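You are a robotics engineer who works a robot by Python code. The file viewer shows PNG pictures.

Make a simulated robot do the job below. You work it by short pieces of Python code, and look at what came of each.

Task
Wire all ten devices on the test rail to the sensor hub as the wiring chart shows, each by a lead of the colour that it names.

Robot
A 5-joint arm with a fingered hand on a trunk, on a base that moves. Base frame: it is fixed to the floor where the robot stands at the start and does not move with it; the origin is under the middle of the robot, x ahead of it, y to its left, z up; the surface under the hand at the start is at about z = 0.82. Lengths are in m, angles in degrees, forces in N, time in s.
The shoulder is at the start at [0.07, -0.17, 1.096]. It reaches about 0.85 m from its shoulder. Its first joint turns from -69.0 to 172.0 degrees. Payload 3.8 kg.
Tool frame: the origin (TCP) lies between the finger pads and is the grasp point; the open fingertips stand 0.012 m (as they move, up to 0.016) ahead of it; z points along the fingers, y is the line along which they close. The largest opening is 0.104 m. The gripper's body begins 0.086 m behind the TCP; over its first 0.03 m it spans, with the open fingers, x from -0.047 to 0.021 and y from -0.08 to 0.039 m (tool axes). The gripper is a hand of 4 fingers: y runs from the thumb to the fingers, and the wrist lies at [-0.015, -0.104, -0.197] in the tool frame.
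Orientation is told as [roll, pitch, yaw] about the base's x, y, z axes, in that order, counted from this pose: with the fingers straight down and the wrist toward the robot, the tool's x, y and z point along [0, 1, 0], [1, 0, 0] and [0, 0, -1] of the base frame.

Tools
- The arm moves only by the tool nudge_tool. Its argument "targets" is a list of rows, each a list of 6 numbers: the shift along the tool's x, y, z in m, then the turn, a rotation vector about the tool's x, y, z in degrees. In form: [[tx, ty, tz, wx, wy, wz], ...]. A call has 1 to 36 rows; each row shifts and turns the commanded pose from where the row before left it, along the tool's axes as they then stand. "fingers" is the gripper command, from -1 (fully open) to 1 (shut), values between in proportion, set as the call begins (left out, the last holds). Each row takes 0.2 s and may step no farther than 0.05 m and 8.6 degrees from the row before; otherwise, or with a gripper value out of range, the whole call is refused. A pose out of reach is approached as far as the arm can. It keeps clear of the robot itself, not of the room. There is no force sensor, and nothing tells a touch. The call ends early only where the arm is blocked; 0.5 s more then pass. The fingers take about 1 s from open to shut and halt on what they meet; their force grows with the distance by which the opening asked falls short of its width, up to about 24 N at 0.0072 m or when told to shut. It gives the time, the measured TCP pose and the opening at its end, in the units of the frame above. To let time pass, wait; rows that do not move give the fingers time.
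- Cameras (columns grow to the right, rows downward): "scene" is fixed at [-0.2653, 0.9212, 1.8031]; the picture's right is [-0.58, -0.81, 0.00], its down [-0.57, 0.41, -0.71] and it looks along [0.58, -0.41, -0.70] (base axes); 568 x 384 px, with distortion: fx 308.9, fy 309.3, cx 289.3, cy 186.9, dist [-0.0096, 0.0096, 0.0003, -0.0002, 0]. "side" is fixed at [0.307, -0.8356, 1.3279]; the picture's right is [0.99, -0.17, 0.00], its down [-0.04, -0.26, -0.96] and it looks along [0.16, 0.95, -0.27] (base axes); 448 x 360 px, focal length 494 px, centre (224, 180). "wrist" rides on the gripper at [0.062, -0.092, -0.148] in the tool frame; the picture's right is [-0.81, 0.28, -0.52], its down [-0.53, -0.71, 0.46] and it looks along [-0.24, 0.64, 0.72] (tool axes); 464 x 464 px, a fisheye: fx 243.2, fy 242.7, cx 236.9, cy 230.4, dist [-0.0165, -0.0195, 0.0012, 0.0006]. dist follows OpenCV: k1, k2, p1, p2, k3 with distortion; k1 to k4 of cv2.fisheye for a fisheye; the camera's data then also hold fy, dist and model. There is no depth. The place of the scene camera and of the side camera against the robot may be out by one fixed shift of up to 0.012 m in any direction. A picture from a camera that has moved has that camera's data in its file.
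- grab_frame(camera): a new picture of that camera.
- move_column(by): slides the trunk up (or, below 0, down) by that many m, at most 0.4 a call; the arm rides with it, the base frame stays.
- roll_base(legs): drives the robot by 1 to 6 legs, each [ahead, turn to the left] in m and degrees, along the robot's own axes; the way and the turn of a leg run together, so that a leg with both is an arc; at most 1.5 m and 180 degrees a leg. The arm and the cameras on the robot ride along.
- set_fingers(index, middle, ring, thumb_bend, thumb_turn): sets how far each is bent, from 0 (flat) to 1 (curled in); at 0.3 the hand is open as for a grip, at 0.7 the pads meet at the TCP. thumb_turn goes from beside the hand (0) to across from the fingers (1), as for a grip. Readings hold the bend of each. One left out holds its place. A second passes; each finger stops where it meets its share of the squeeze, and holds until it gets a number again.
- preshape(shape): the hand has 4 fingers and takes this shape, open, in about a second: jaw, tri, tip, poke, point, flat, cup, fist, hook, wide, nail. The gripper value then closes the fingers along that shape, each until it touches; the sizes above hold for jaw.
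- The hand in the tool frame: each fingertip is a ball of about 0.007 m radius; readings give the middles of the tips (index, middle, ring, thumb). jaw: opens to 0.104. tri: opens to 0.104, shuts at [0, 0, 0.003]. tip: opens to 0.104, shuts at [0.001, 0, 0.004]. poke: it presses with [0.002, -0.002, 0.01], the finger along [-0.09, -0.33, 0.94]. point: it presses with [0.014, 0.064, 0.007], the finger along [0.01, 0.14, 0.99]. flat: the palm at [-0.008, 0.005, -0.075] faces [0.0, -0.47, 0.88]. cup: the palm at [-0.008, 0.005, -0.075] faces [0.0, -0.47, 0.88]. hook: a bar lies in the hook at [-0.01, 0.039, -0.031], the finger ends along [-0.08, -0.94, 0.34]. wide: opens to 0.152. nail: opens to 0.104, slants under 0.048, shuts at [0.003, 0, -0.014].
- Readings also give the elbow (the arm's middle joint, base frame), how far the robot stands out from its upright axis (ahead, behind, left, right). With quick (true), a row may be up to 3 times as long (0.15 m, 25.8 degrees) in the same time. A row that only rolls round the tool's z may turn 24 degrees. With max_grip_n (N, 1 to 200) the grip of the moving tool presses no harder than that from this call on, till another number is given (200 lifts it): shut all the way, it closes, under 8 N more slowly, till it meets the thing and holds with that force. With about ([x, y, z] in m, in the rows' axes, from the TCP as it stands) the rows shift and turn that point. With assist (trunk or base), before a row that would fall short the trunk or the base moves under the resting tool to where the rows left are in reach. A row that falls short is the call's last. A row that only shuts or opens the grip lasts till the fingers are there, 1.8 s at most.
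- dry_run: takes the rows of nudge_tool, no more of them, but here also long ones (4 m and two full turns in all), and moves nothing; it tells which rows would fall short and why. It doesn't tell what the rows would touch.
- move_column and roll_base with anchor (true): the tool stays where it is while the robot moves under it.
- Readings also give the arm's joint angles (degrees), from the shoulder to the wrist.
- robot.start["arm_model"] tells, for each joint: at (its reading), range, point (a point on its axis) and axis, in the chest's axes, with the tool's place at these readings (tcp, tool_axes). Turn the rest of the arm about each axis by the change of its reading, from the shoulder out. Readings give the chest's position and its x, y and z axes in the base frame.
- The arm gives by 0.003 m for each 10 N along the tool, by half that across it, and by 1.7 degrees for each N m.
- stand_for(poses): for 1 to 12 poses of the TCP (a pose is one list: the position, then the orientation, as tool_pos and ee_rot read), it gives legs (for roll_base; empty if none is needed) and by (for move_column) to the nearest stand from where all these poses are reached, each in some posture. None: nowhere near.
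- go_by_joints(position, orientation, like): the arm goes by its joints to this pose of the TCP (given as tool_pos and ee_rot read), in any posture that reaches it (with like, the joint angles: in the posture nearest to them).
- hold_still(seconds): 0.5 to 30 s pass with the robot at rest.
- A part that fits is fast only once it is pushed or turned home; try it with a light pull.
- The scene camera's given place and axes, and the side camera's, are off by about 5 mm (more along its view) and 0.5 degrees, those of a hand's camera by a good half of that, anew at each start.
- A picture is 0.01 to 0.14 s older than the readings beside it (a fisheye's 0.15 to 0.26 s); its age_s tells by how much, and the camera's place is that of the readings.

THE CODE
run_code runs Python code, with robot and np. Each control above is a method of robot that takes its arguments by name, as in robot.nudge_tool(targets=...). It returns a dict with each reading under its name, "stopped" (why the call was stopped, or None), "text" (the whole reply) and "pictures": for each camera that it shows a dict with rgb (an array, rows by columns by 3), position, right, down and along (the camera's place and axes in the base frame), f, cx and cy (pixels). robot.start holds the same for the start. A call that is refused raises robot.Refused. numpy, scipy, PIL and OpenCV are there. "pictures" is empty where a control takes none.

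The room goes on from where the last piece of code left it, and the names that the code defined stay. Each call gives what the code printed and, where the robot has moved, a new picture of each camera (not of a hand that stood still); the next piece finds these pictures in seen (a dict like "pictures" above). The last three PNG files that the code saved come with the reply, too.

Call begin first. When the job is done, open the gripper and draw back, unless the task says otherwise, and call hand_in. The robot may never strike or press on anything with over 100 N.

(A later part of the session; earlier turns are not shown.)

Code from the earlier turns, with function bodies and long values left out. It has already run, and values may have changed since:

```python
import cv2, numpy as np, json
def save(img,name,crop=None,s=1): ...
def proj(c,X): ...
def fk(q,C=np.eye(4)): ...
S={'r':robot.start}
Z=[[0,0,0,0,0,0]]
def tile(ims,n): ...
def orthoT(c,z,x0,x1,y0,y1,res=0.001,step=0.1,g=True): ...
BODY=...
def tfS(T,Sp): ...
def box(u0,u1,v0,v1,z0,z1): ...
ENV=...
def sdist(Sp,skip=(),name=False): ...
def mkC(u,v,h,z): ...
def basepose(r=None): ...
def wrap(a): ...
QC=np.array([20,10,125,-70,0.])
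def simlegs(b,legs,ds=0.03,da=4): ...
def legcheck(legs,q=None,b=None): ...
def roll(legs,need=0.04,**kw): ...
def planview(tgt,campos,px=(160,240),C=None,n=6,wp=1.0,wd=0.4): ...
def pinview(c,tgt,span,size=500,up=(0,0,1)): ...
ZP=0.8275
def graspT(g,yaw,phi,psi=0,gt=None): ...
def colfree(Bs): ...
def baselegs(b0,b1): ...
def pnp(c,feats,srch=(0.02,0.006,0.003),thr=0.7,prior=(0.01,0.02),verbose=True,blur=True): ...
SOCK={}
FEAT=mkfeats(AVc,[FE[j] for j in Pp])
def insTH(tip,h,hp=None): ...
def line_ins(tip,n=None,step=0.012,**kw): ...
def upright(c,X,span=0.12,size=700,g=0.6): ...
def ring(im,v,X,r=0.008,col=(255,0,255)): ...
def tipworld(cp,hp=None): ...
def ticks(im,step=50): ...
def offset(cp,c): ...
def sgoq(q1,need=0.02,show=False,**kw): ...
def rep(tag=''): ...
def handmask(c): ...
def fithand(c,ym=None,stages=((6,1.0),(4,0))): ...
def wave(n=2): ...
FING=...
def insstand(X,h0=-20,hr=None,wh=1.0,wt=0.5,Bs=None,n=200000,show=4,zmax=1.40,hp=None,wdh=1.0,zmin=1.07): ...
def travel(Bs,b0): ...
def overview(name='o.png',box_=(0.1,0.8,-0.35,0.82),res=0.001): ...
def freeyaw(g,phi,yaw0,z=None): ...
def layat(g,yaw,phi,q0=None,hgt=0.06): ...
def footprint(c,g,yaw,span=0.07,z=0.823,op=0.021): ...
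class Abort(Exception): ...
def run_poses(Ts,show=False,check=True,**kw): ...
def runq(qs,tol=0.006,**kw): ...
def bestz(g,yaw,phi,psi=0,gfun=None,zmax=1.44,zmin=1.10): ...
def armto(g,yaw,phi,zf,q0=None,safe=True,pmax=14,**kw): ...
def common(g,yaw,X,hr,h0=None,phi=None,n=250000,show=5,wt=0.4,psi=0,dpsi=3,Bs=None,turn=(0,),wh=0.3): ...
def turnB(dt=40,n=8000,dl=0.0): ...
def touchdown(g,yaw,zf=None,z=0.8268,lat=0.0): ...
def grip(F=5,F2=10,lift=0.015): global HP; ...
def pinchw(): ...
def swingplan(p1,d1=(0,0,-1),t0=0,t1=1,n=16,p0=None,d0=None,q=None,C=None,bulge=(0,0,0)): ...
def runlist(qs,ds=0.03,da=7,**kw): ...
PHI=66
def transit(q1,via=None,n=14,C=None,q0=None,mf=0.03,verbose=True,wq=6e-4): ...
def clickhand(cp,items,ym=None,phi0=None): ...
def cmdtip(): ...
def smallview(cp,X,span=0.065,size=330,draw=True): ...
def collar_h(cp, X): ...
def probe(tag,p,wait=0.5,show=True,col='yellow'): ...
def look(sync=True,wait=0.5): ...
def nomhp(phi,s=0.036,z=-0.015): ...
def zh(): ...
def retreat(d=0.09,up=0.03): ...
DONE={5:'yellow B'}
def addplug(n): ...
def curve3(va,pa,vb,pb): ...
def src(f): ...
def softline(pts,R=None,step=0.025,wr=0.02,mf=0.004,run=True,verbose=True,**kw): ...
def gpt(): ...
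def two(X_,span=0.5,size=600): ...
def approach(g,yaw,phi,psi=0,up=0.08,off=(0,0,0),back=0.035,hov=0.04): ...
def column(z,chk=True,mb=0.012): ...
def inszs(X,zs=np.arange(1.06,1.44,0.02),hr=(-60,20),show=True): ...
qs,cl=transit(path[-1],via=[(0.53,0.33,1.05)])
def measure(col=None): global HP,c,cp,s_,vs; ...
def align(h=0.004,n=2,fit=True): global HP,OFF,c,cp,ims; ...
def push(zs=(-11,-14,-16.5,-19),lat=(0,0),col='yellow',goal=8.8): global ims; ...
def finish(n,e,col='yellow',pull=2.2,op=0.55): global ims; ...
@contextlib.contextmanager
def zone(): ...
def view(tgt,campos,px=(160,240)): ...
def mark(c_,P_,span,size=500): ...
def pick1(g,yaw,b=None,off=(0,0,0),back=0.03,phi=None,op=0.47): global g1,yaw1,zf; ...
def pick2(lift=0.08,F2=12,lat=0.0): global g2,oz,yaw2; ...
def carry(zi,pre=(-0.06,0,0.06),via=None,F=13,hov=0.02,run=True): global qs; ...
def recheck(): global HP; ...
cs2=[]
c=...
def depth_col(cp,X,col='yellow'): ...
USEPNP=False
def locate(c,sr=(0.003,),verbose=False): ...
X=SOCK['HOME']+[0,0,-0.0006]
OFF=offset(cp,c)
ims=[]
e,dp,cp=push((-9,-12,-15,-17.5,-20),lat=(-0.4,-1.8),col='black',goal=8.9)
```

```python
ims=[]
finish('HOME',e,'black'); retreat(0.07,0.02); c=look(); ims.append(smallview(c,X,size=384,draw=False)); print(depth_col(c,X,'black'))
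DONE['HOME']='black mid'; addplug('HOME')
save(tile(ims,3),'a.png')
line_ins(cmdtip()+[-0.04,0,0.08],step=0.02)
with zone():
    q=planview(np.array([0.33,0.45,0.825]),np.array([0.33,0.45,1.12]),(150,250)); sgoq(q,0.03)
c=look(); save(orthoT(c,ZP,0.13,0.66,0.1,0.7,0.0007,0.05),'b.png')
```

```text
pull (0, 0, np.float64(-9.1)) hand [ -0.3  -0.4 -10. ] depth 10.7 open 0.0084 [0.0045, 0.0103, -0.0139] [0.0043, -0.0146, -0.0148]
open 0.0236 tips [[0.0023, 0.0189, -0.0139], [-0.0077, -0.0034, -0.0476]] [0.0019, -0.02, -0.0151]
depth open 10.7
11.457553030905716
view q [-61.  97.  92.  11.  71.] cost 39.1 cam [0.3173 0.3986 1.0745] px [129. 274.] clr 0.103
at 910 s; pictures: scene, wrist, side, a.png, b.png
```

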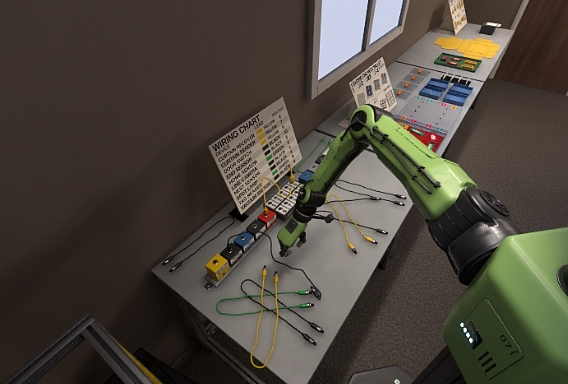

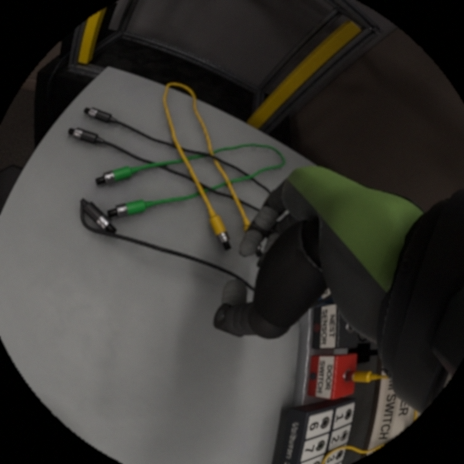

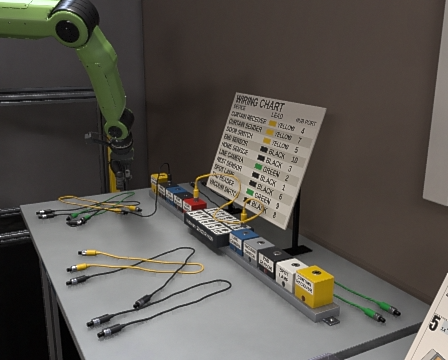

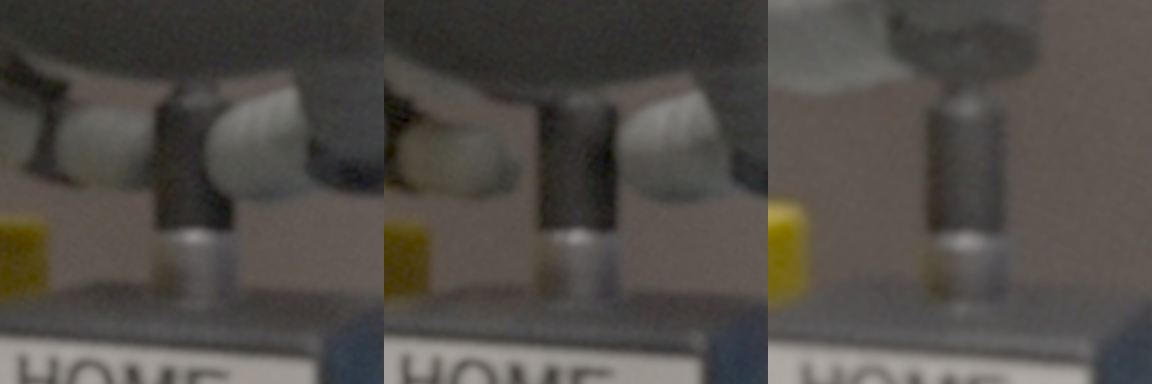

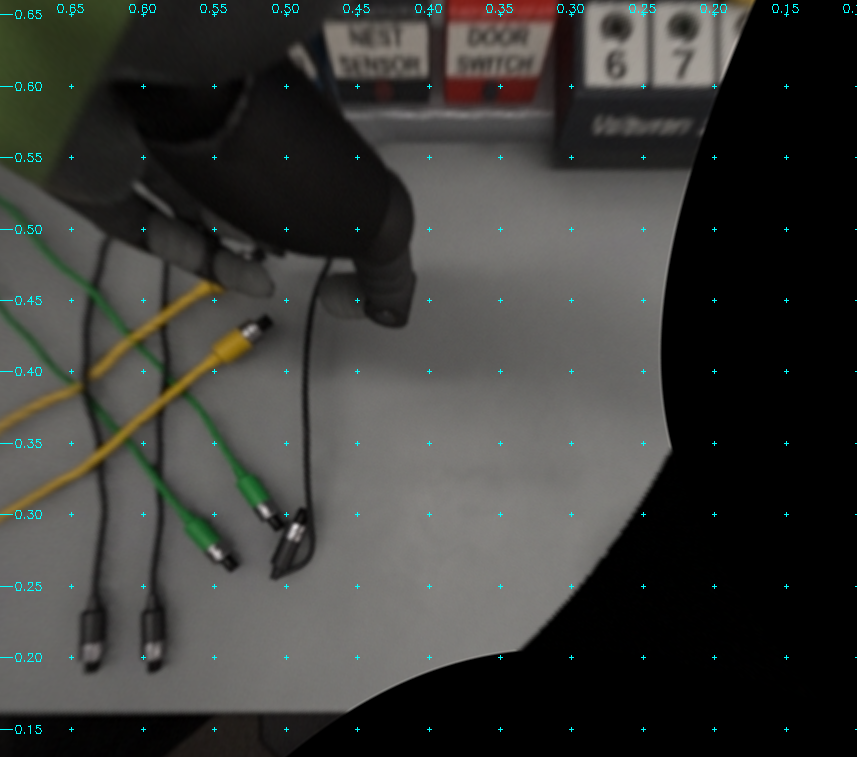

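```python
with zone():
    q=planview(np.array([0.33,0.2,0.825]),np.array([0.3,0.33,1.10]),(150,250)); sgoq(q,0.03)
c=look(); save(orthoT(c,ZP,0.13,0.66,-0.15,0.55,0.0007,0.05),'b.png')
```

```text
view q [ -61.   53.  117.  -88. -166.] cost 45.6 cam [0.2321 0.3451 1.0489] px [167. 258.] clr 0.078
at 917 s; pictures: scene, wrist, side, b.png
```

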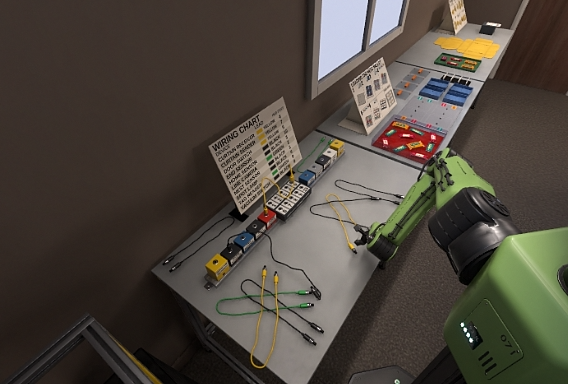

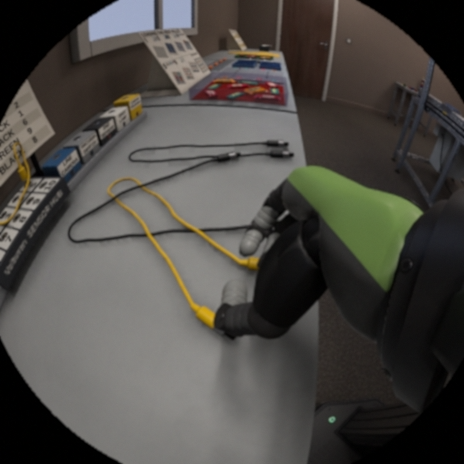

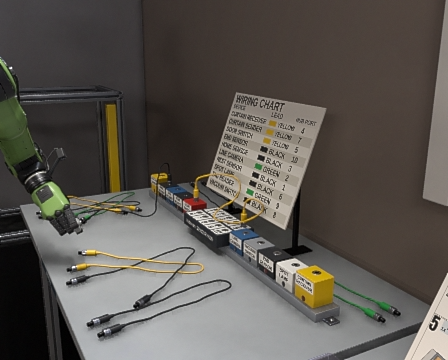

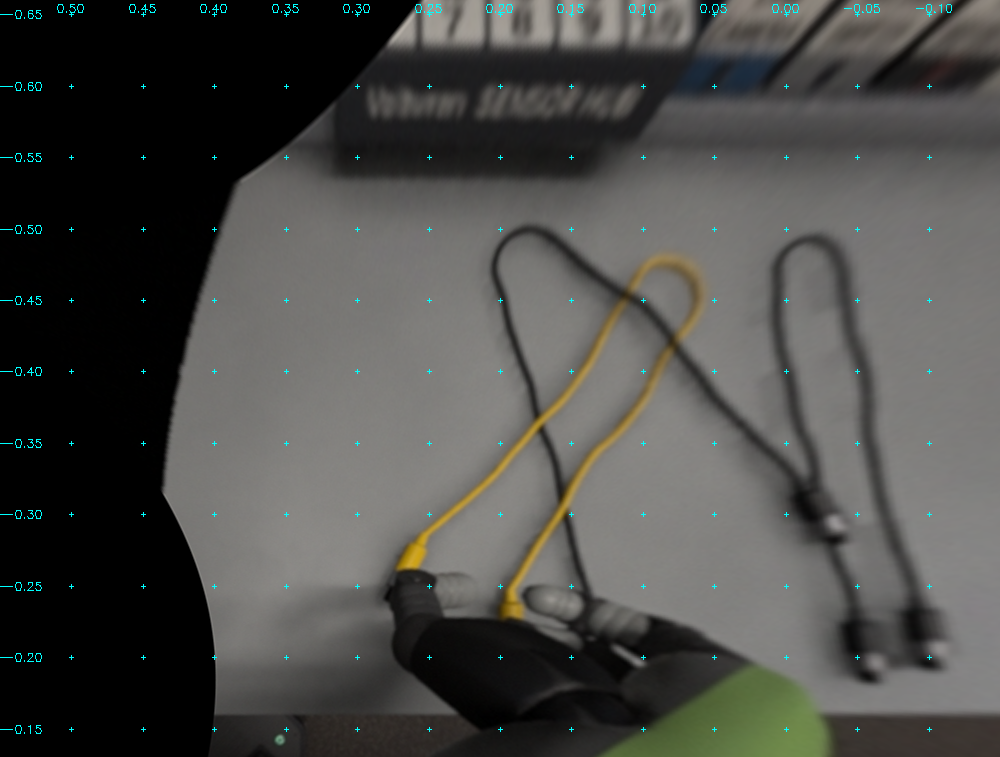

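```python
g=np.array([0.270,0.263,ZP]); yaw=152
print('port 4'); o=common(g,yaw,SOCK[4],(-45,-28),-35,wt=0.2,turn=(0,-15,-30,-45,-60),n=300000)
print('RECV'); o2=common(g,yaw,SOCK['RECV'],(-45,15),-15,wt=0.2,turn=(0,-20,-40,-60,-80),n=300000)
```

```text
port 4
base [-0.3  -0.   78.16  1.24] psi -1.7 [-47.  83.  84.  14. 111.] | turn 0 z 1.08 h -36 dh -3.1 [ 19.  70.  49. -40. -10.] s -28.4
base [-0.28  0.04 73.1   1.24] psi -1.0 [-48.  84.  92.  10. 108.] | turn 0 z 1.08 h -39 dh -3.5 [ 12.  71.  62. -50.  -4.] s -27.3
base [-0.22 -0.2  97.96  1.24] psi 1.7 [-48.  86.  85.   0. 129.] | turn 0 z 1.08 h -39 dh -2.3 [  9.  76.  47. -57.   6.] s -27.0
base [-0.27 -0.12 90.36  1.24] psi 1.7 [-48.  86.  82.   8. 123.] | turn 0 z 1.08 h -34 dh -2.8 [ 13.  74.  44. -44.  -1.] s -26.8
base [-0.22 -0.2  97.96  1.24] psi 1.7 [-48.  86.  85.   0. 129.] | turn 0 z 1.12 h -34 dh -4.5 [  1.  74.  48. -51.  12.] s -26.7
RECV
base [-0.27 -0.16 94.14  1.23] psi -1.2 [-45.  83.  79.   8. 122.] | turn -40 z 1.28 h -15 dh 1.5 [  3.  56.  54.   1. -18.] s -22.6
base [-0.2  -0.04 80.97  1.25] psi -0.7 [-48.  81. 105.  -8. 111.] | turn -40 z 1.32 h -15 dh 3.2 [ -3.  52.  63.   6. -23.] s -22.0
base [-0.16 -0.11 98.14  1.33] psi 0.4 [-45.  62.  91.  -7. 104.] | turn -60 z 1.32 h -15 dh -0.3 [ -1.  44.  77.  -7. -32.] s -21.9
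base [-0.16 -0.11 98.14  1.33] psi 0.4 [-45.  62.  91.  -7. 104.] | turn -60 z 1.36 h -15 dh 0.2 [  2.  39.  68.  -0. -37.] s -21.6
base [-0.2  -0.04 80.97  1.25] psi -0.7 [-48.  81. 105.  -8. 111.] | turn -40 z 1.36 h -18 dh 2.5 [  3.  46.  53.  10. -30.] s -21.3
at 917 s; pictures: none, as the robot has not moved
```

```python
import time
t0=time.time()
for nm,g_,y_,sk in [('pileR',(0.308,-0.017),226,'VAC'),('rightL',(0.218,-0.052),190,'SPOT'),('rightR',(0.222,-0.096),190,'SPOT')]:
    print(nm); o=common(np.array([*g_,ZP]),y_,SOCK[sk],(-45,30),-5,wt=0.05,turn=(0,-30,-50,-70,-90,-110),n=200000,show=3,wh=0.1)
print(time.time()-t0)
```

```text
pileR
no common stand 0
rightL
base [ -0.22  -0.56 109.27   1.23] psi -1.5 [-49.  83.  66.  37. 105.] | turn -30 z 1.20 h -2 dh -2.8 [ 30.  48.  47. -18. -36.] s -23.9
base [-0.19 -0.45 98.68  1.26] psi -0.9 [-52.  84.  86.  24.  97.] | turn -30 z 1.32 h 3 dh -0.8 [ 21.  38.  46.  -1. -41.] s -21.6
base [ -0.26  -0.54 118.27   1.26] psi 0.1 [-50.  72.  46.  51. 101.] | turn -30 z 1.16 h -8 dh -5.7 [ 18.  63.  46. -22. -15.] s -21.4
rightR
base [ -0.21  -0.54 114.37   1.3 ] psi -1.5 [-50.  69.  61.  39.  95.] | turn -30 z 1.24 h 5 dh -3.1 [ 16.  55.  46.  -7. -23.] s -21.5
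base [ -0.14  -0.56 106.6    1.26] psi 0.2 [-51.  83.  86.  19. 103.] | turn -50 z 1.24 h 4 dh -0.6 [ 41.  16.  49. -17. -66.] s -20.8
base [ -0.22  -0.52 102.39   1.25] psi 0.0 [-52.  83.  75.  33. 100.] | turn -30 z 1.24 h -2 dh -1.8 [ 33.  40.  42. -12. -43.] s -20.3
2.7194693088531494
at 917 s; pictures: none, as the robot has not moved
```

```python
X=SOCK[4]; USEPNP=True
o=common(g,yaw,X,(-42,-30),-36,wt=0.1,n=500000)
with zone():
    column(1.40); sgoq(QC,0.05)
for l in baselegs(basepose(),o[0]): print(np.round(l,2).tolist(),legcheck(l))
```

```text
base [-0.25 -0.02 76.71  1.23] psi 0.2 [-48.  88.  97.   2. 115.] | turn 0 z 1.08 h -37 dh -3.5 [  9.  72.  67. -56.  -0.] s -30.2
base [-0.23 -0.08 83.76  1.24] psi -0.3 [-47.  85.  97.  -3. 116.] | turn 0 z 1.08 h -41 dh -2.9 [  6.  74.  66. -65.   6.] s -29.3
base [-0.23 -0.08 83.76  1.24] psi -0.3 [-47.  85.  97.  -3. 116.] | turn 0 z 1.12 h -36 dh -5.7 [ -3.  75.  67. -57.  13.] s -29.3
base [-0.28 -0.05 85.15  1.26] psi 0.6 [-48.  81.  84.   9. 113.] | turn 0 z 1.12 h -36 dh -5.6 [  2.  74.  50. -44.   9.] s -28.8
base [-0.28 -0.05 85.15  1.26] psi 0.6 [-48.  81.  84.   9. 113.] | turn 0 z 1.08 h -42 dh -2.7 [ 11.  74.  50. -52.   2.] s -28.7
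[[0.0, 36.65], [-0.58, 0.0], [0.0, -5.41]] (np.float64(-0.16693340349666497), np.float64(0.026384681768526486), array([-0.2515, -0.0194, 76.7082]))
[[0.0, -143.35], [0.58, 0.0], [0.0, 174.59]] (np.float64(0.08471055846645552), np.float64(0.026384681768526486), array([-0.2515, -0.0194, 76.7082]))
at 926 s; pictures: scene, wrist, side
```

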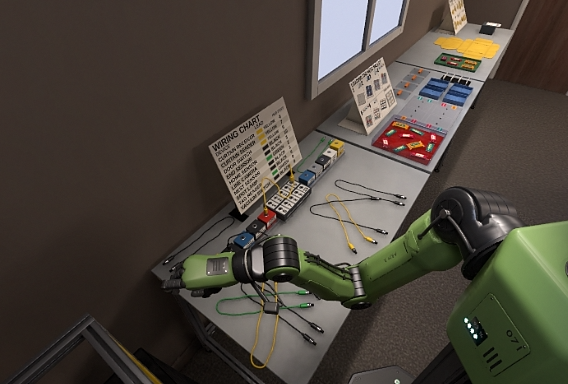

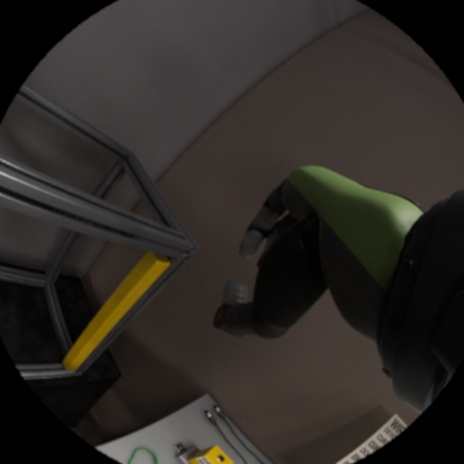

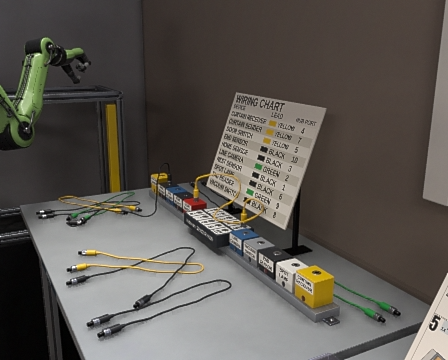

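```python
QC2=np.array([-35.,70,125,-40,90]); QC3=np.array([-30.,30,135,-90,60])
ZONE=box(0.56,0.70,-0.23,0.66,0.87,0.99)
def gostand(b,z=None):
    b0=basepose()
    if np.linalg.norm(b0[:2]-b[:2])<0.008 and abs(wrap(b0[2]-b[2]))<0.5: return
    zt=1.46; b0[3]=zt; cands=([b[5:10]] if len(b)>=10 else [])+[QC2,QC3,QC]
    for legs in baselegs(b0,b):
        legs=[l for l in legs if abs(l[0])>0.002 or abs(l[1])>0.3]; p=simlegs(b0,legs)
        for q in cands:
            c_,f_,e_=legcheck(legs,q,b0); low=min(fk(q,mkC(*b0))[2,3],9)
            if c_>0.05 and f_>-0.005 and colfree(p).min()>0.04 and low>0.98:
                column(zt); sgoq(q,0.04); return roll(legs,0.04)
        print('reject',np.round(legs,2).tolist(),f_,colfree(p).min())
    raise Abort('no base path')
pick1(g,yaw,o[0])
```

```text
legs [[0.0, 36.646], [-0.582, 0.0], [0.0, -5.415]] clear 0.123 free 0.027 end [-0.2519 -0.0206 76.7107]
t 936.1 stop None tcp [0.1001 0.1782 1.0045] open 0.0236 q [-30.4  30.4 135.3 -90.1  60.6] chest [-0.2522 -0.0141  1.4601] hd 76.69
open 0.0275 tips [[0.0032, 0.0208, -0.0137], [-0.0077, -0.0034, -0.0476]] [0.0019, -0.0227, -0.0156]
z 1.232 psi -1.5 [-47.  86.  97.   2. 112.]
plug [  0.2699   0.2619 153.0017] rms 7.6
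shift [-0.1 -1.1  0. ] 1.0 hover q [-53.  94.  89.  12. 122.] pick q [-48.  87.  96.   4. 112.] [-0.5  0.  -0. ] {'f': -0.0, 'b': 0.043, 'a': 0.118, 's': 0.284}
at 943 s; pictures: scene, wrist, side, p.png
```

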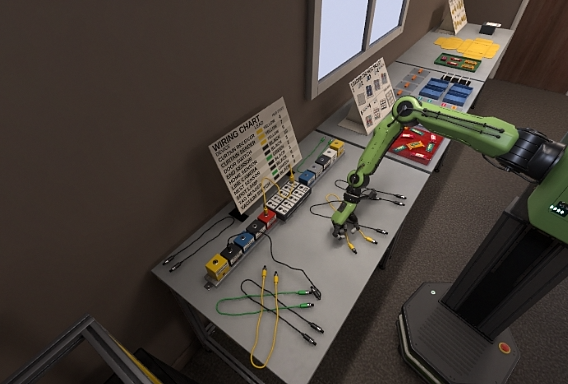

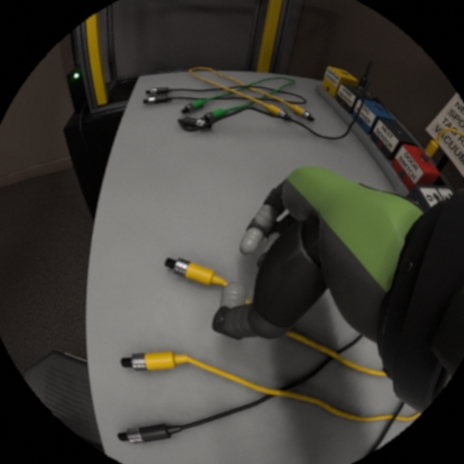

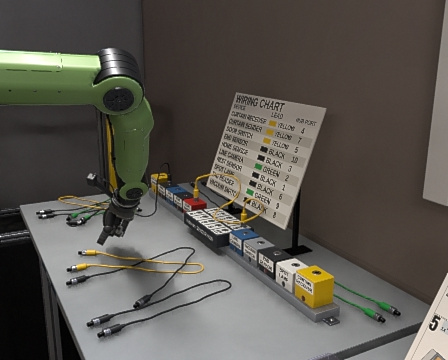

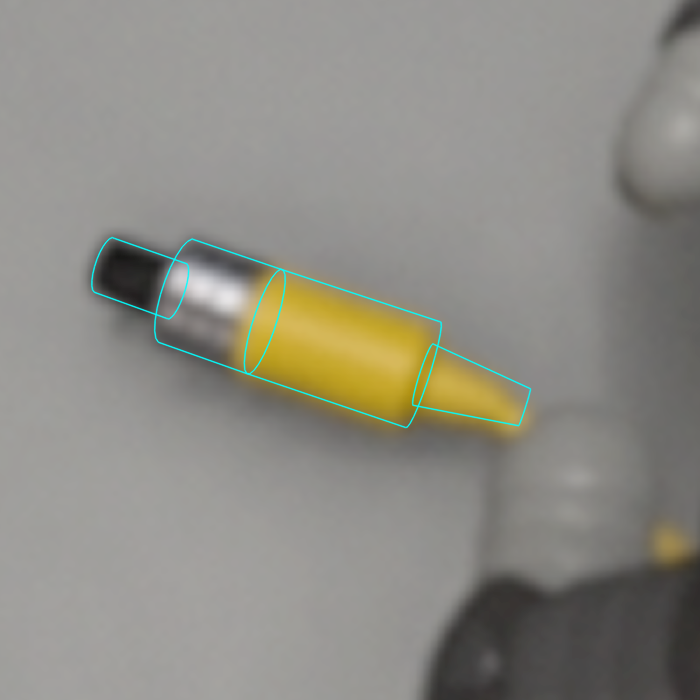

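```python
pick2(0.03)
softline([(0.235,0.33,0.885),(0.22,0.41,0.90)],R=graspT(g,135,PHI)[:3,:3],step=0.015); recheck(); overview()
oz=inszs(X)
```

```text
z 1.232 psi -1.8 [-47.  85.  97.   3. 111.]
refit [ 0.1 -1.5] -0.2 rms 10.9
psi -9.1 tips [0.833  0.8286] lag [0.3 0.3 3.9]
open 0.0103 tips [[0.0035, 0.0108, -0.0146], [-0.0087, -0.0035, -0.052]] [0.0044, -0.0141, -0.0159]
hand fit tip [ 0.0317 -0.0022  0.0031] phi 63.0 skew 0.0 pinch at s=0.0344 y=-0.0022 z=-0.0125 rms 10.2 tips z -0.0133 -0.0151 sep 0.0237
opening 0.008
hand fit tip [ 0.0321 -0.0022  0.0029] phi 65.4 skew 0.0 pinch at s=0.0342 y=-0.0022 z=-0.0113 rms 10.0 tips z -0.0133 -0.0151 sep 0.0237
0.008
softline end [ -4.  32. 107. -55.  64.] [0.22 0.41 0.9 ] x [-0.6   0.73  0.34] z [ 0.01  0.43 -0.9 ] clear 0.093 self 0.154 f 0.065
hand fit tip [ 0.037  -0.0025 -0.0069] phi 80.6 skew 0.0 pinch at s=0.0365 y=-0.0025 z=-0.0129 rms 10.2 tips z -0.0133 -0.0154 sep 0.0244
Traceback (most recent call last):
  File "code138", line 2, in <module>
    softline([(0.235,0.33,0.885),(0.22,0.41,0.90)],R=graspT(g,135,PHI)[:3,:3],step=0.015); recheck(); overview()
                                                                                           ~~~~~~~^^
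  File "code127", line 18, in recheck
    else: raise Abort('plug moved in hand')
          ^^^^^^^^^^^^^^^^^^^^^^^^^^^^^^^^^
Abort: plug moved in hand
at 956 s; pictures: scene, wrist, side, a.png, h.png
```

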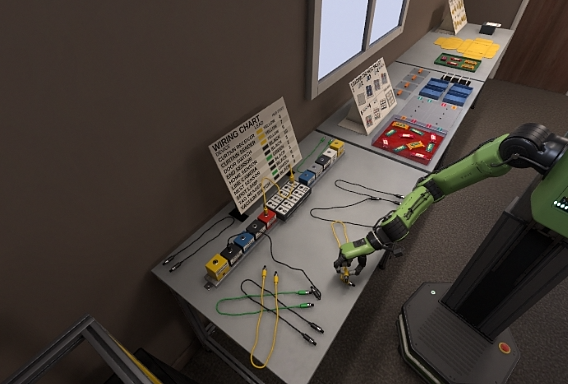

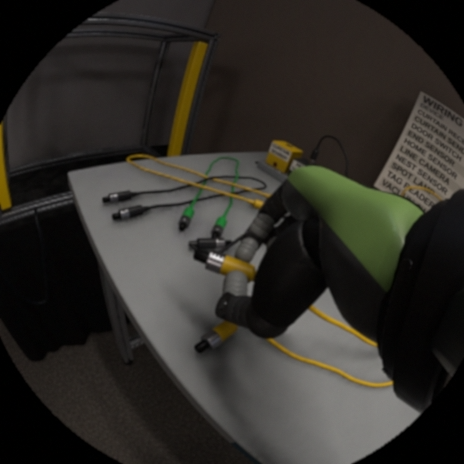

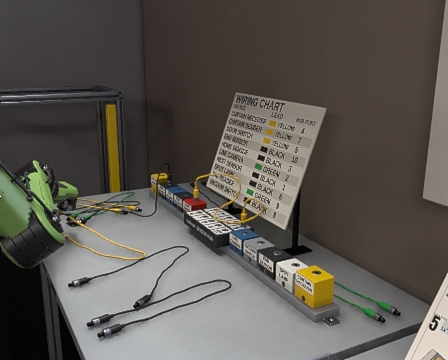

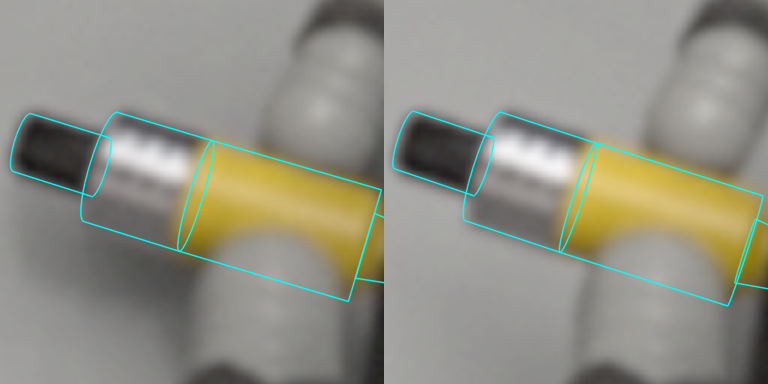

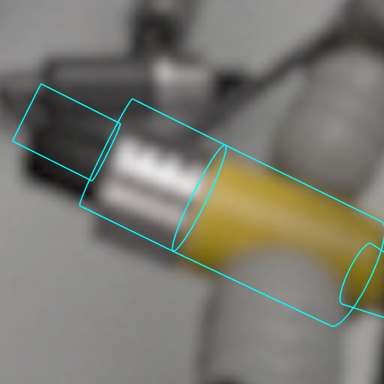

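```python
softline([(0.27,0.37,0.95),(0.36,0.33,0.99)],R=graspT(g,135,PHI)[:3,:3],step=0.015); c=look(); hp,im=fithand(c); save(im,'h.png'); print(S['r']['opening']); overview()
HP=hp; oz=inszs(X)
```

```text
softline end [-37.  93. 108. -45. 128.] [0.36  0.331 0.989] x [-0.57  0.78  0.25] z [ 0.14  0.39 -0.91] clear 0.126 self 0.163 f 0.151
hand fit tip [ 0.0327 -0.0025  0.001 ] phi 67.0 skew 0.0 pinch at s=0.0344 y=-0.0025 z=-0.0125 rms 9.4 tips z -0.0133 -0.0154 sep 0.0244
0.007
z 1.06 h -42 dh -1.8 [ 18.  70.  66. -62.  -6.] f -0.001 chart b 0.035 a 0.071 s 0.267 side 0.014
z 1.08 h -41 dh -2.6 [ 15.  69.  65. -59.  -3.] f 0.000 chart b 0.035 a 0.087 s 0.266 side 0.014
z 1.10 h -38 dh -3.6 [ 11.  69.  65. -55.  -1.] f 0.001 chart b 0.035 a 0.100 s 0.266 side 0.013
z 1.12 h -36 dh -4.8 [  7.  69.  65. -51.   2.] f 0.003 chart b 0.035 a 0.101 s 0.266 side 0.012
z 1.14 h -32 dh -6.8 [  2.  70.  65. -46.   5.] f 0.005 chart b 0.035 a 0.101 s 0.267 side 0.011
z 1.16 h 18 dh -53.5 [-15.  77.  41.  30.   7.] f -0.012 plug5 b 0.036 a 0.069 s 0.277 side 0.009
z 1.18 h 14 dh -45.7 [-13.  74.  43.  24.   5.] f -0.011 plug5 b 0.036 a 0.074 s 0.274 side 0.014
z 1.20 h 10 dh 8.1 [-11.  71.  44.  18.   3.] f -0.012 plug5 b 0.035 a 0.080 s 0.269 side 0.013
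z 1.22 h 5 dh 8.8 [-8. 68. 44. 13. -0.] f -0.012 plug5 b 0.035 a 0.086 s 0.264 side 0.013
z 1.24 h 1 dh 8.4 [-3. 64. 43.  9. -4.] f -0.011 plug5 b 0.035 a 0.089 s 0.256 side 0.012
z 1.26 h -1 dh 6.9 [ 1. 61. 39.  8. -9.] f -0.009 plug5 b 0.035 a 0.090 s 0.248 side 0.012
z 1.28 h -4 dh 5.2 [  7.  58.  33.   9. -14.] f -0.007 plug5 b 0.035 a 0.090 s 0.239 side 0.012
at 960 s; pictures: scene, wrist, side, h.png, o.png
```

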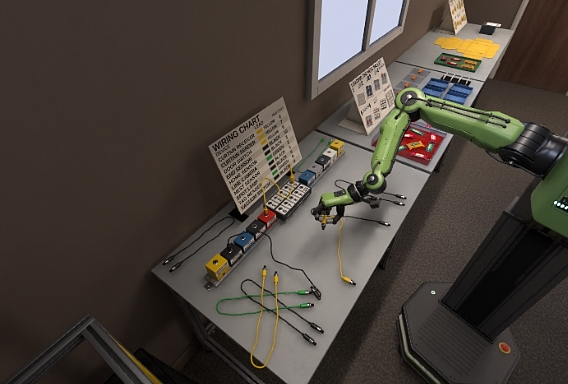

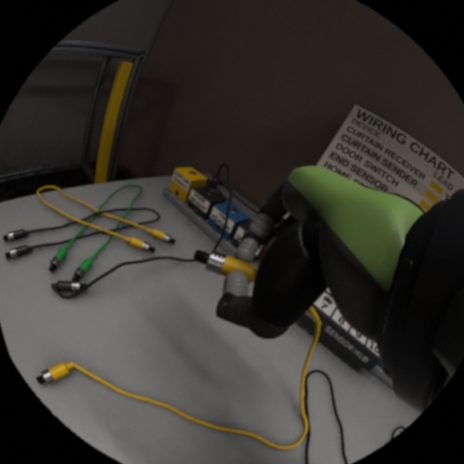

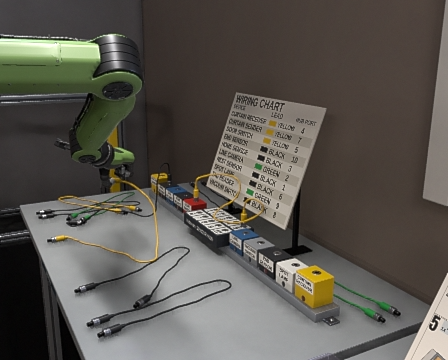

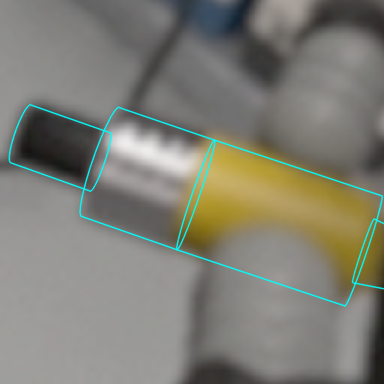

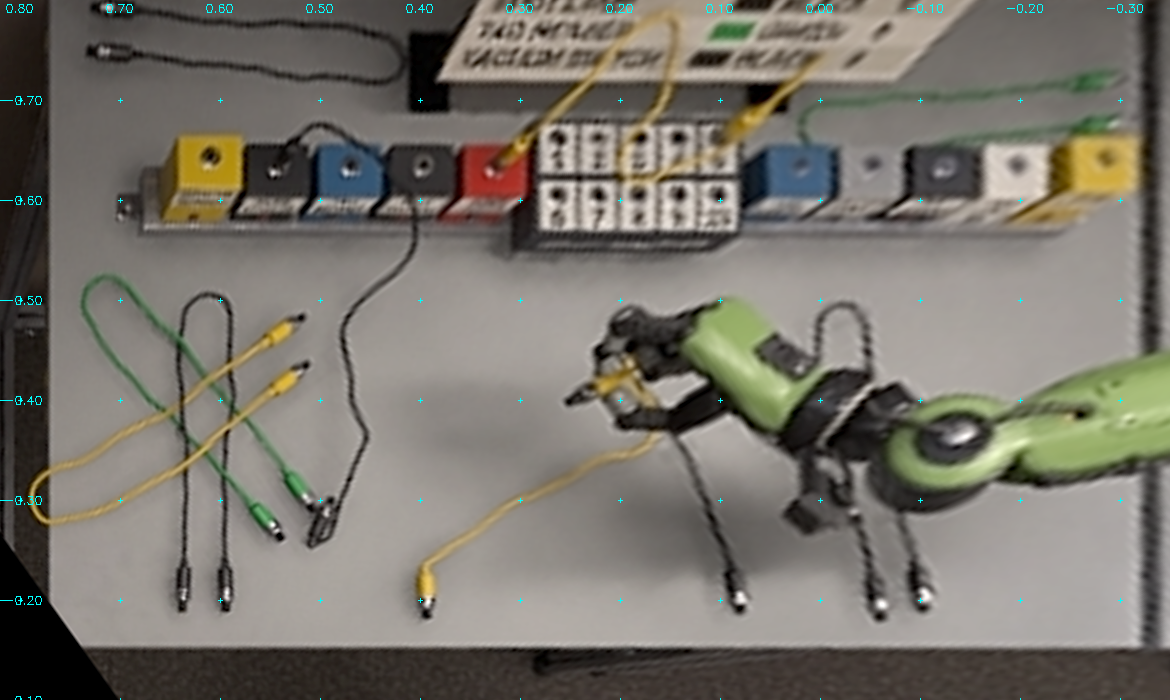

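```python
for h in (-20,-24,-28,-32,-36):
    for dz_ in (0.02,0,-0.013):
        T=insTH(X+[0,0,dz_],h); f=tfS(T,FING); b_=tfS(T,BODY)
        print(h,dz_,{k:round(float(sdist(f,skip=[n for n in ENV if n!=k]).min())*1000,1) for k in ('chart','plug5','hub')},'body',round(float(sdist(b_).min())*1000,1),end=' | ')
    print()
o=insstand(X,-30,(-33,-27),Bs=turnB(45,30000,0.1),wt=0.3)
```

```text
-20 0.02 {'chart': 22.0, 'plug5': 3.4, 'hub': 46.0} body 65.1 | -20 0 {'chart': 14.9, 'plug5': 2.0, 'hub': 26.0} body 45.1 | -20 -0.013 {'chart': 12.1, 'plug5': 2.0, 'hub': 13.0} body 32.1 | 
-24 0.02 {'chart': 19.8, 'plug5': 5.1, 'hub': 46.0} body 65.1 | -24 0 {'chart': 12.6, 'plug5': 4.1, 'hub': 26.0} body 45.1 | -24 -0.013 {'chart': 9.6, 'plug5': 4.1, 'hub': 13.0} body 32.1 | 
-28 0.02 {'chart': 17.5, 'plug5': 6.9, 'hub': 46.0} body 65.1 | -28 0 {'chart': 10.4, 'plug5': 6.0, 'hub': 26.0} body 45.1 | -28 -0.013 {'chart': 7.3, 'plug5': 6.0, 'hub': 13.0} body 32.1 | 
-32 0.02 {'chart': 15.4, 'plug5': 8.8, 'hub': 46.0} body 65.1 | -32 0 {'chart': 8.2, 'plug5': 8.0, 'hub': 26.0} body 45.1 | -32 -0.013 {'chart': 5.0, 'plug5': 8.0, 'hub': 13.0} body 32.1 | 
-36 0.02 {'chart': 13.3, 'plug5': 10.6, 'hub': 46.0} body 65.1 | -36 0 {'chart': 6.1, 'plug5': 9.9, 'hub': 26.0} body 45.1 | -36 -0.013 {'chart': 2.7, 'plug5': 9.9, 'hub': 13.0} body 32.1 | 
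[[ -0.26  -0.04  74.59   1.1  -30.14  -3.68  17.9   64.33  63.1  -46.8  -11.21 -20.71   0.09   0.1 ]
 [ -0.25  -0.01  70.58   1.1  -30.25  -3.62  18.41  62.42  68.02 -48.64 -13.44 -20.64   0.08   0.1 ]
 [ -0.26  -0.05  76.75   1.11 -30.19  -3.91  16.46  65.61  60.53 -45.53  -8.92 -20.44   0.1    0.1 ]
 [ -0.24   0.02  65.94   1.11 -29.74  -3.8   18.06  59.97  72.64 -48.81 -15.67 -20.25   0.07   0.1 ]]
at 960 s; pictures: none, as the robot has not moved
```

```python
roll([[-0.035,0]],None); oz=inszs(X,np.arange(1.09,1.14,0.01))
carry(1.11,pre=(-0.10,0.03,0.05),run=False)
```

```text
legs [[-0.035, 0.0]] clear 0.153 free 0.116 end [-0.2589 -0.0508 76.7108]
t 961.7 stop None tcp [0.3544 0.3028 0.9756] open 0.007 q [-37.4  93.2 108.5 -45.3 128.8] chest [-0.2586 -0.0483  1.2909] hd 76.72
z 1.09 h -33 dh -3.0 [ 19.  66.  62. -50. -10.] f 0.004 chart b 0.035 a 0.084 s 0.260 side 0.011
z 1.10 h -32 dh -3.4 [ 17.  66.  61. -48.  -9.] f 0.005 chart b 0.035 a 0.092 s 0.260 side 0.011
z 1.11 h -31 dh -4.0 [ 16.  66.  61. -46.  -8.] f 0.005 chart b 0.035 a 0.100 s 0.260 side 0.011
z 1.12 h -29 dh -4.5 [ 14.  66.  61. -44.  -7.] f 0.006 chart b 0.035 a 0.101 s 0.259 side 0.010
z 1.13 h -28 dh -4.9 [ 13.  66.  60. -42.  -7.] f 0.006 plug5 b 0.035 a 0.101 s 0.259 side 0.010
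   [-32.  89. 109. -55. 110.] [0.38 0.29 1.01] d [-0.4  0.8 -0.3] z [ 0.4  0.3 -0.9]
   [-24.  84. 108. -64.  81.] [0.42 0.27 1.04] d [-0.3  0.7 -0.6] z [ 0.6  0.  -0.8]
   [-13.  79. 104. -71.  53.] [0.46 0.25 1.07] d [-0.1  0.5 -0.8] z [ 0.7 -0.2 -0.7]
   [ -1.  73.  98. -75.  26.] [0.49 0.23 1.11] d [ 0.   0.3 -1. ] z [ 0.8 -0.4 -0.5]
   [ 13.  68.  88. -78.  -3.] [0.53 0.21 1.14] d [ 0.  0. -1.] z [ 0.7 -0.5 -0.4]
   [ 13.  68.  88. -78.  -3.] [0.53 0.21 1.14] d [ 0.  0. -1.] z [ 0.7 -0.5 -0.4]
transit clear 0.122 self 0.264
at 962 s; pictures: scene, wrist, side
```

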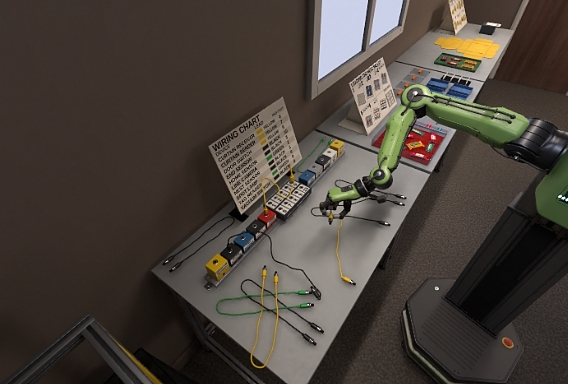

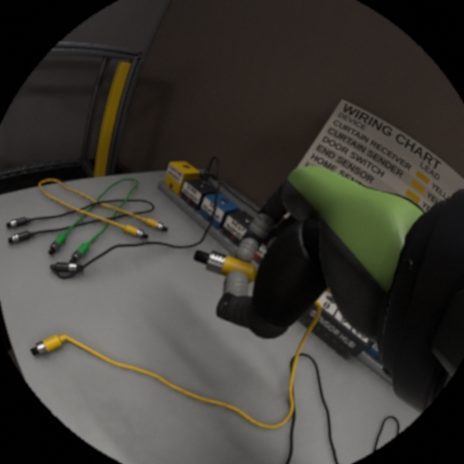

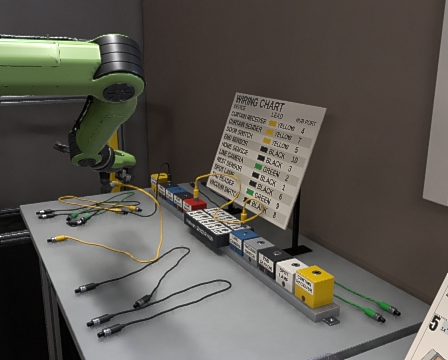

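```python
robot.nudge_tool(targets=Z,fingers=1.0,max_grip_n=13); column(1.25,False); runlist(qs,ds=0.02,da=6); column(1.11,False); recheck(); print(S['r']['opening'])
save(two([0.55,0.2,0.92],0.45),'a.png')
```

```text
hand fit tip [ 0.0342 -0.0023 -0.0016] phi 69.1 skew 0.0 pinch at s=0.0356 y=-0.0023 z=-0.0143 rms 12.8 tips z -0.0133 -0.0148 sep 0.0241
0.0075
at 971 s; pictures: scene, wrist, side, h.png, a.png
```

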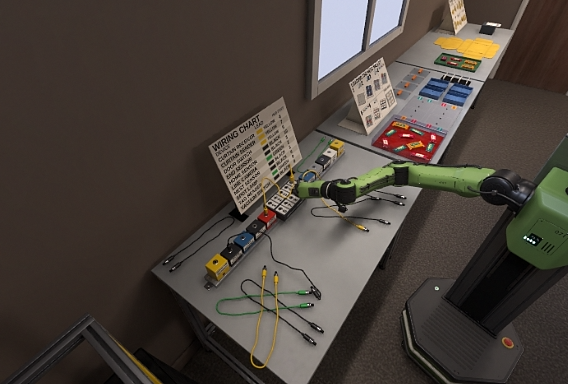

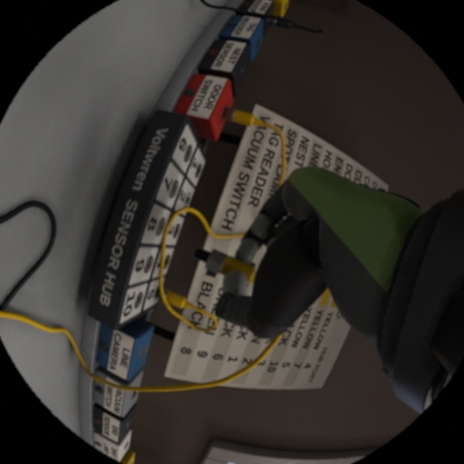

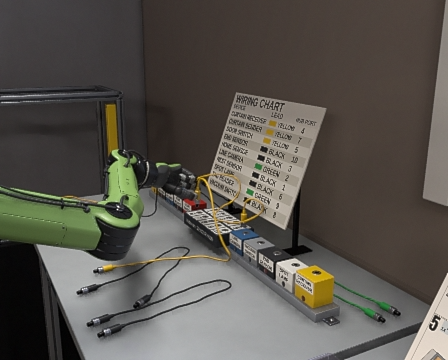

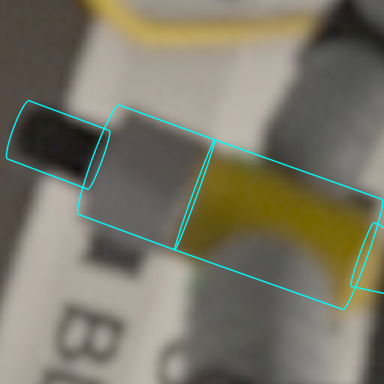

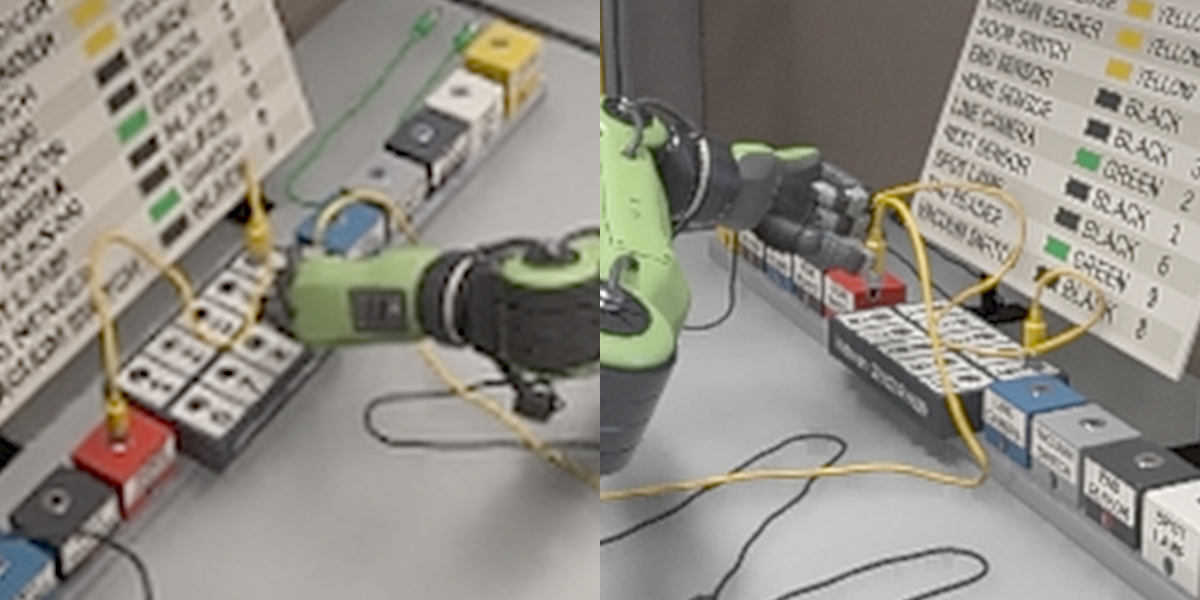

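```python
line_ins(X+[-0.04,0.012,0.04]); line_ins(X+[-0.004,0.002,0.028]); line_ins(X+[0,0,0.016]); measure()
```

```text
pnp n 21 inl 19 med 0.14 corr [ 0.27 -0.32 -1.65 -0.03 -0.16 -0.15]
hand fit tip [ 0.0332 -0.0021  0.0003] phi 70.6 skew 0.0 pinch at s=0.0342 y=-0.0021 z=-0.0111 rms 5.5 tips z -0.0133 -0.0148 sep 0.0236
open 0.0075 q [ 17.  67.  63. -48. -10.] tip err [ 2.5 -2.6 15.5] d [-0.02   0.014 -1.   ]
at 975 s; pictures: scene, wrist, side, a.png
```

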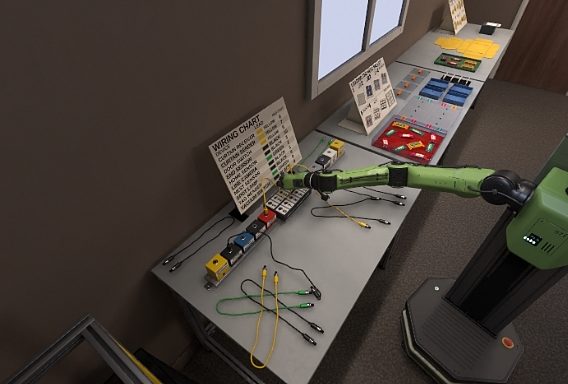

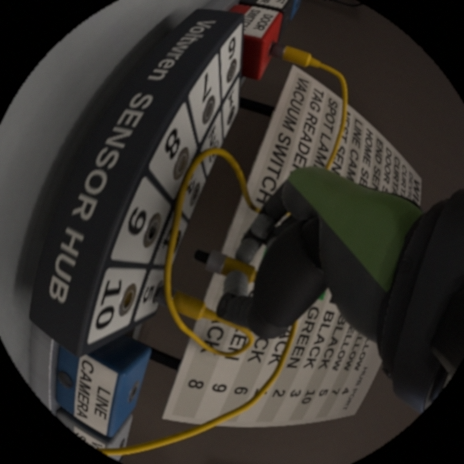

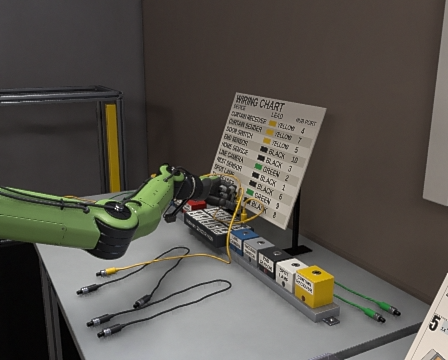

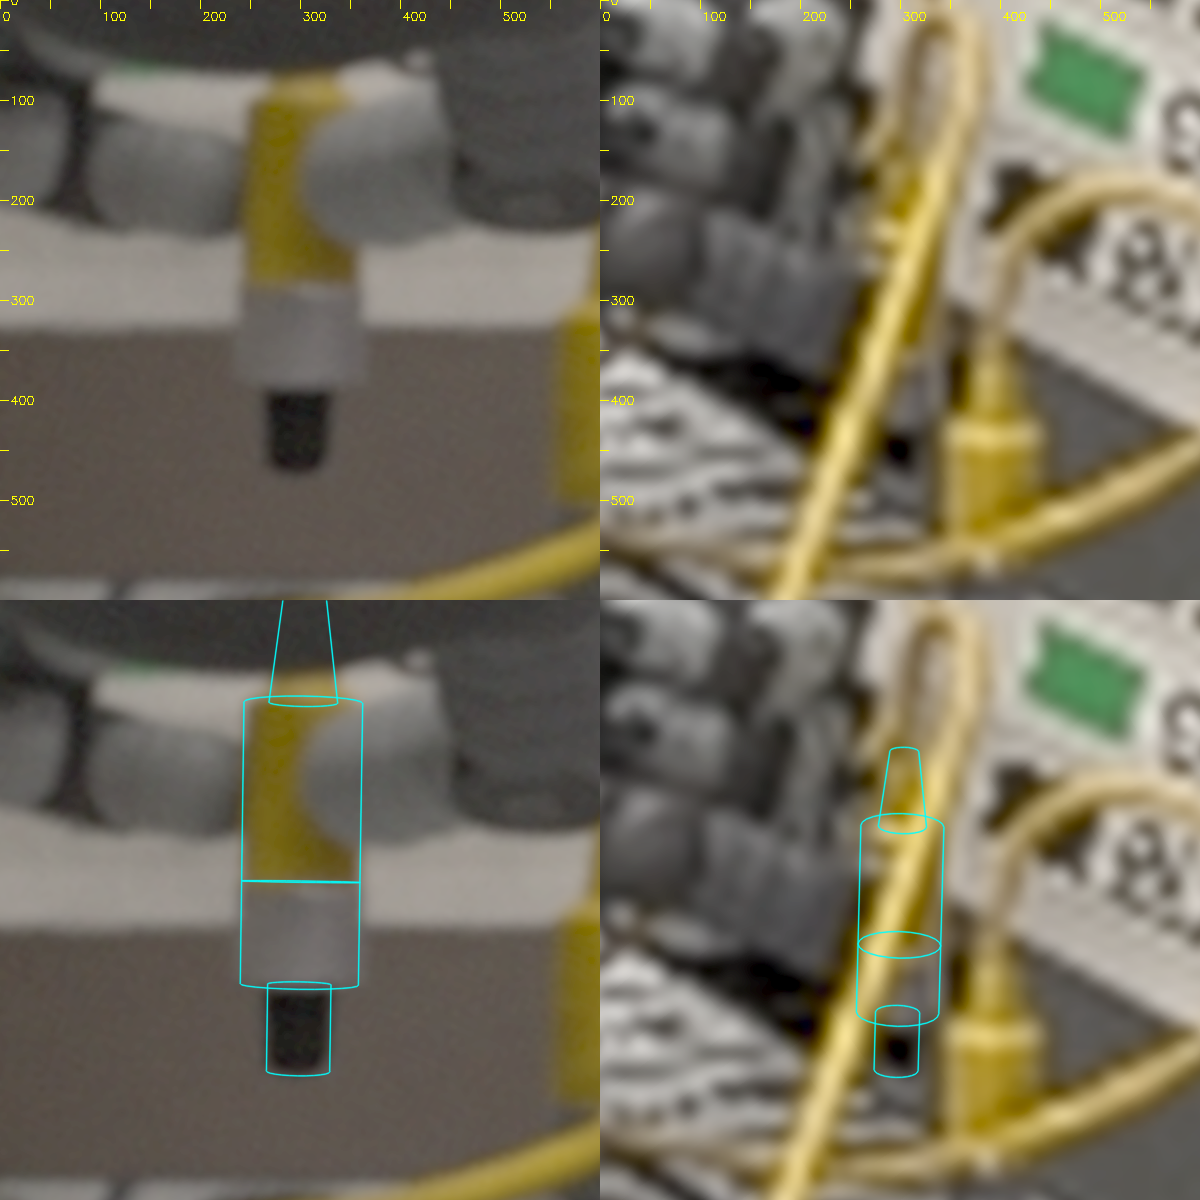

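```python
e=align(0.005,3)
robot.nudge_tool(targets=Z,fingers=1.0,max_grip_n=15)
for z_ in (0.5,-3,-6.5): e,dp,cp=probe('in',(0,0,z_))
save(tile(ims,3),'a.png')
```

```text
hand fit tip [ 0.0331 -0.0021  0.0006] phi 71.6 skew 0.0 pinch at s=0.0338 y=-0.0021 z=-0.0101 rms 5.9 tips z -0.0133 -0.0148 sep 0.0236
tip err [ 0.1 -0.2  4.4] d [-0.011  0.007 -1.   ] OFF [ 0.3 -0.8 -1.1]
in (0, 0, 0.5) hand [-0.2  0.1  0.3] depth 0.3 open 0.0063 [0.003, 0.0097, -0.0133] [0.0023, -0.0139, -0.0148]
in (0, 0, -3) hand [-0.3  0.6 -2.5] depth 2.3 open 0.0058 [0.003, 0.0097, -0.0133] [0.0023, -0.0139, -0.0148]
in (0, 0, -6.5) hand [-0.8  0.2 -5.9] depth 2.7 open 0.0052 [0.003, 0.0099, -0.0113] [0.0015, -0.0138, -0.0149]
at 981 s; pictures: scene, wrist, side, a.png
```

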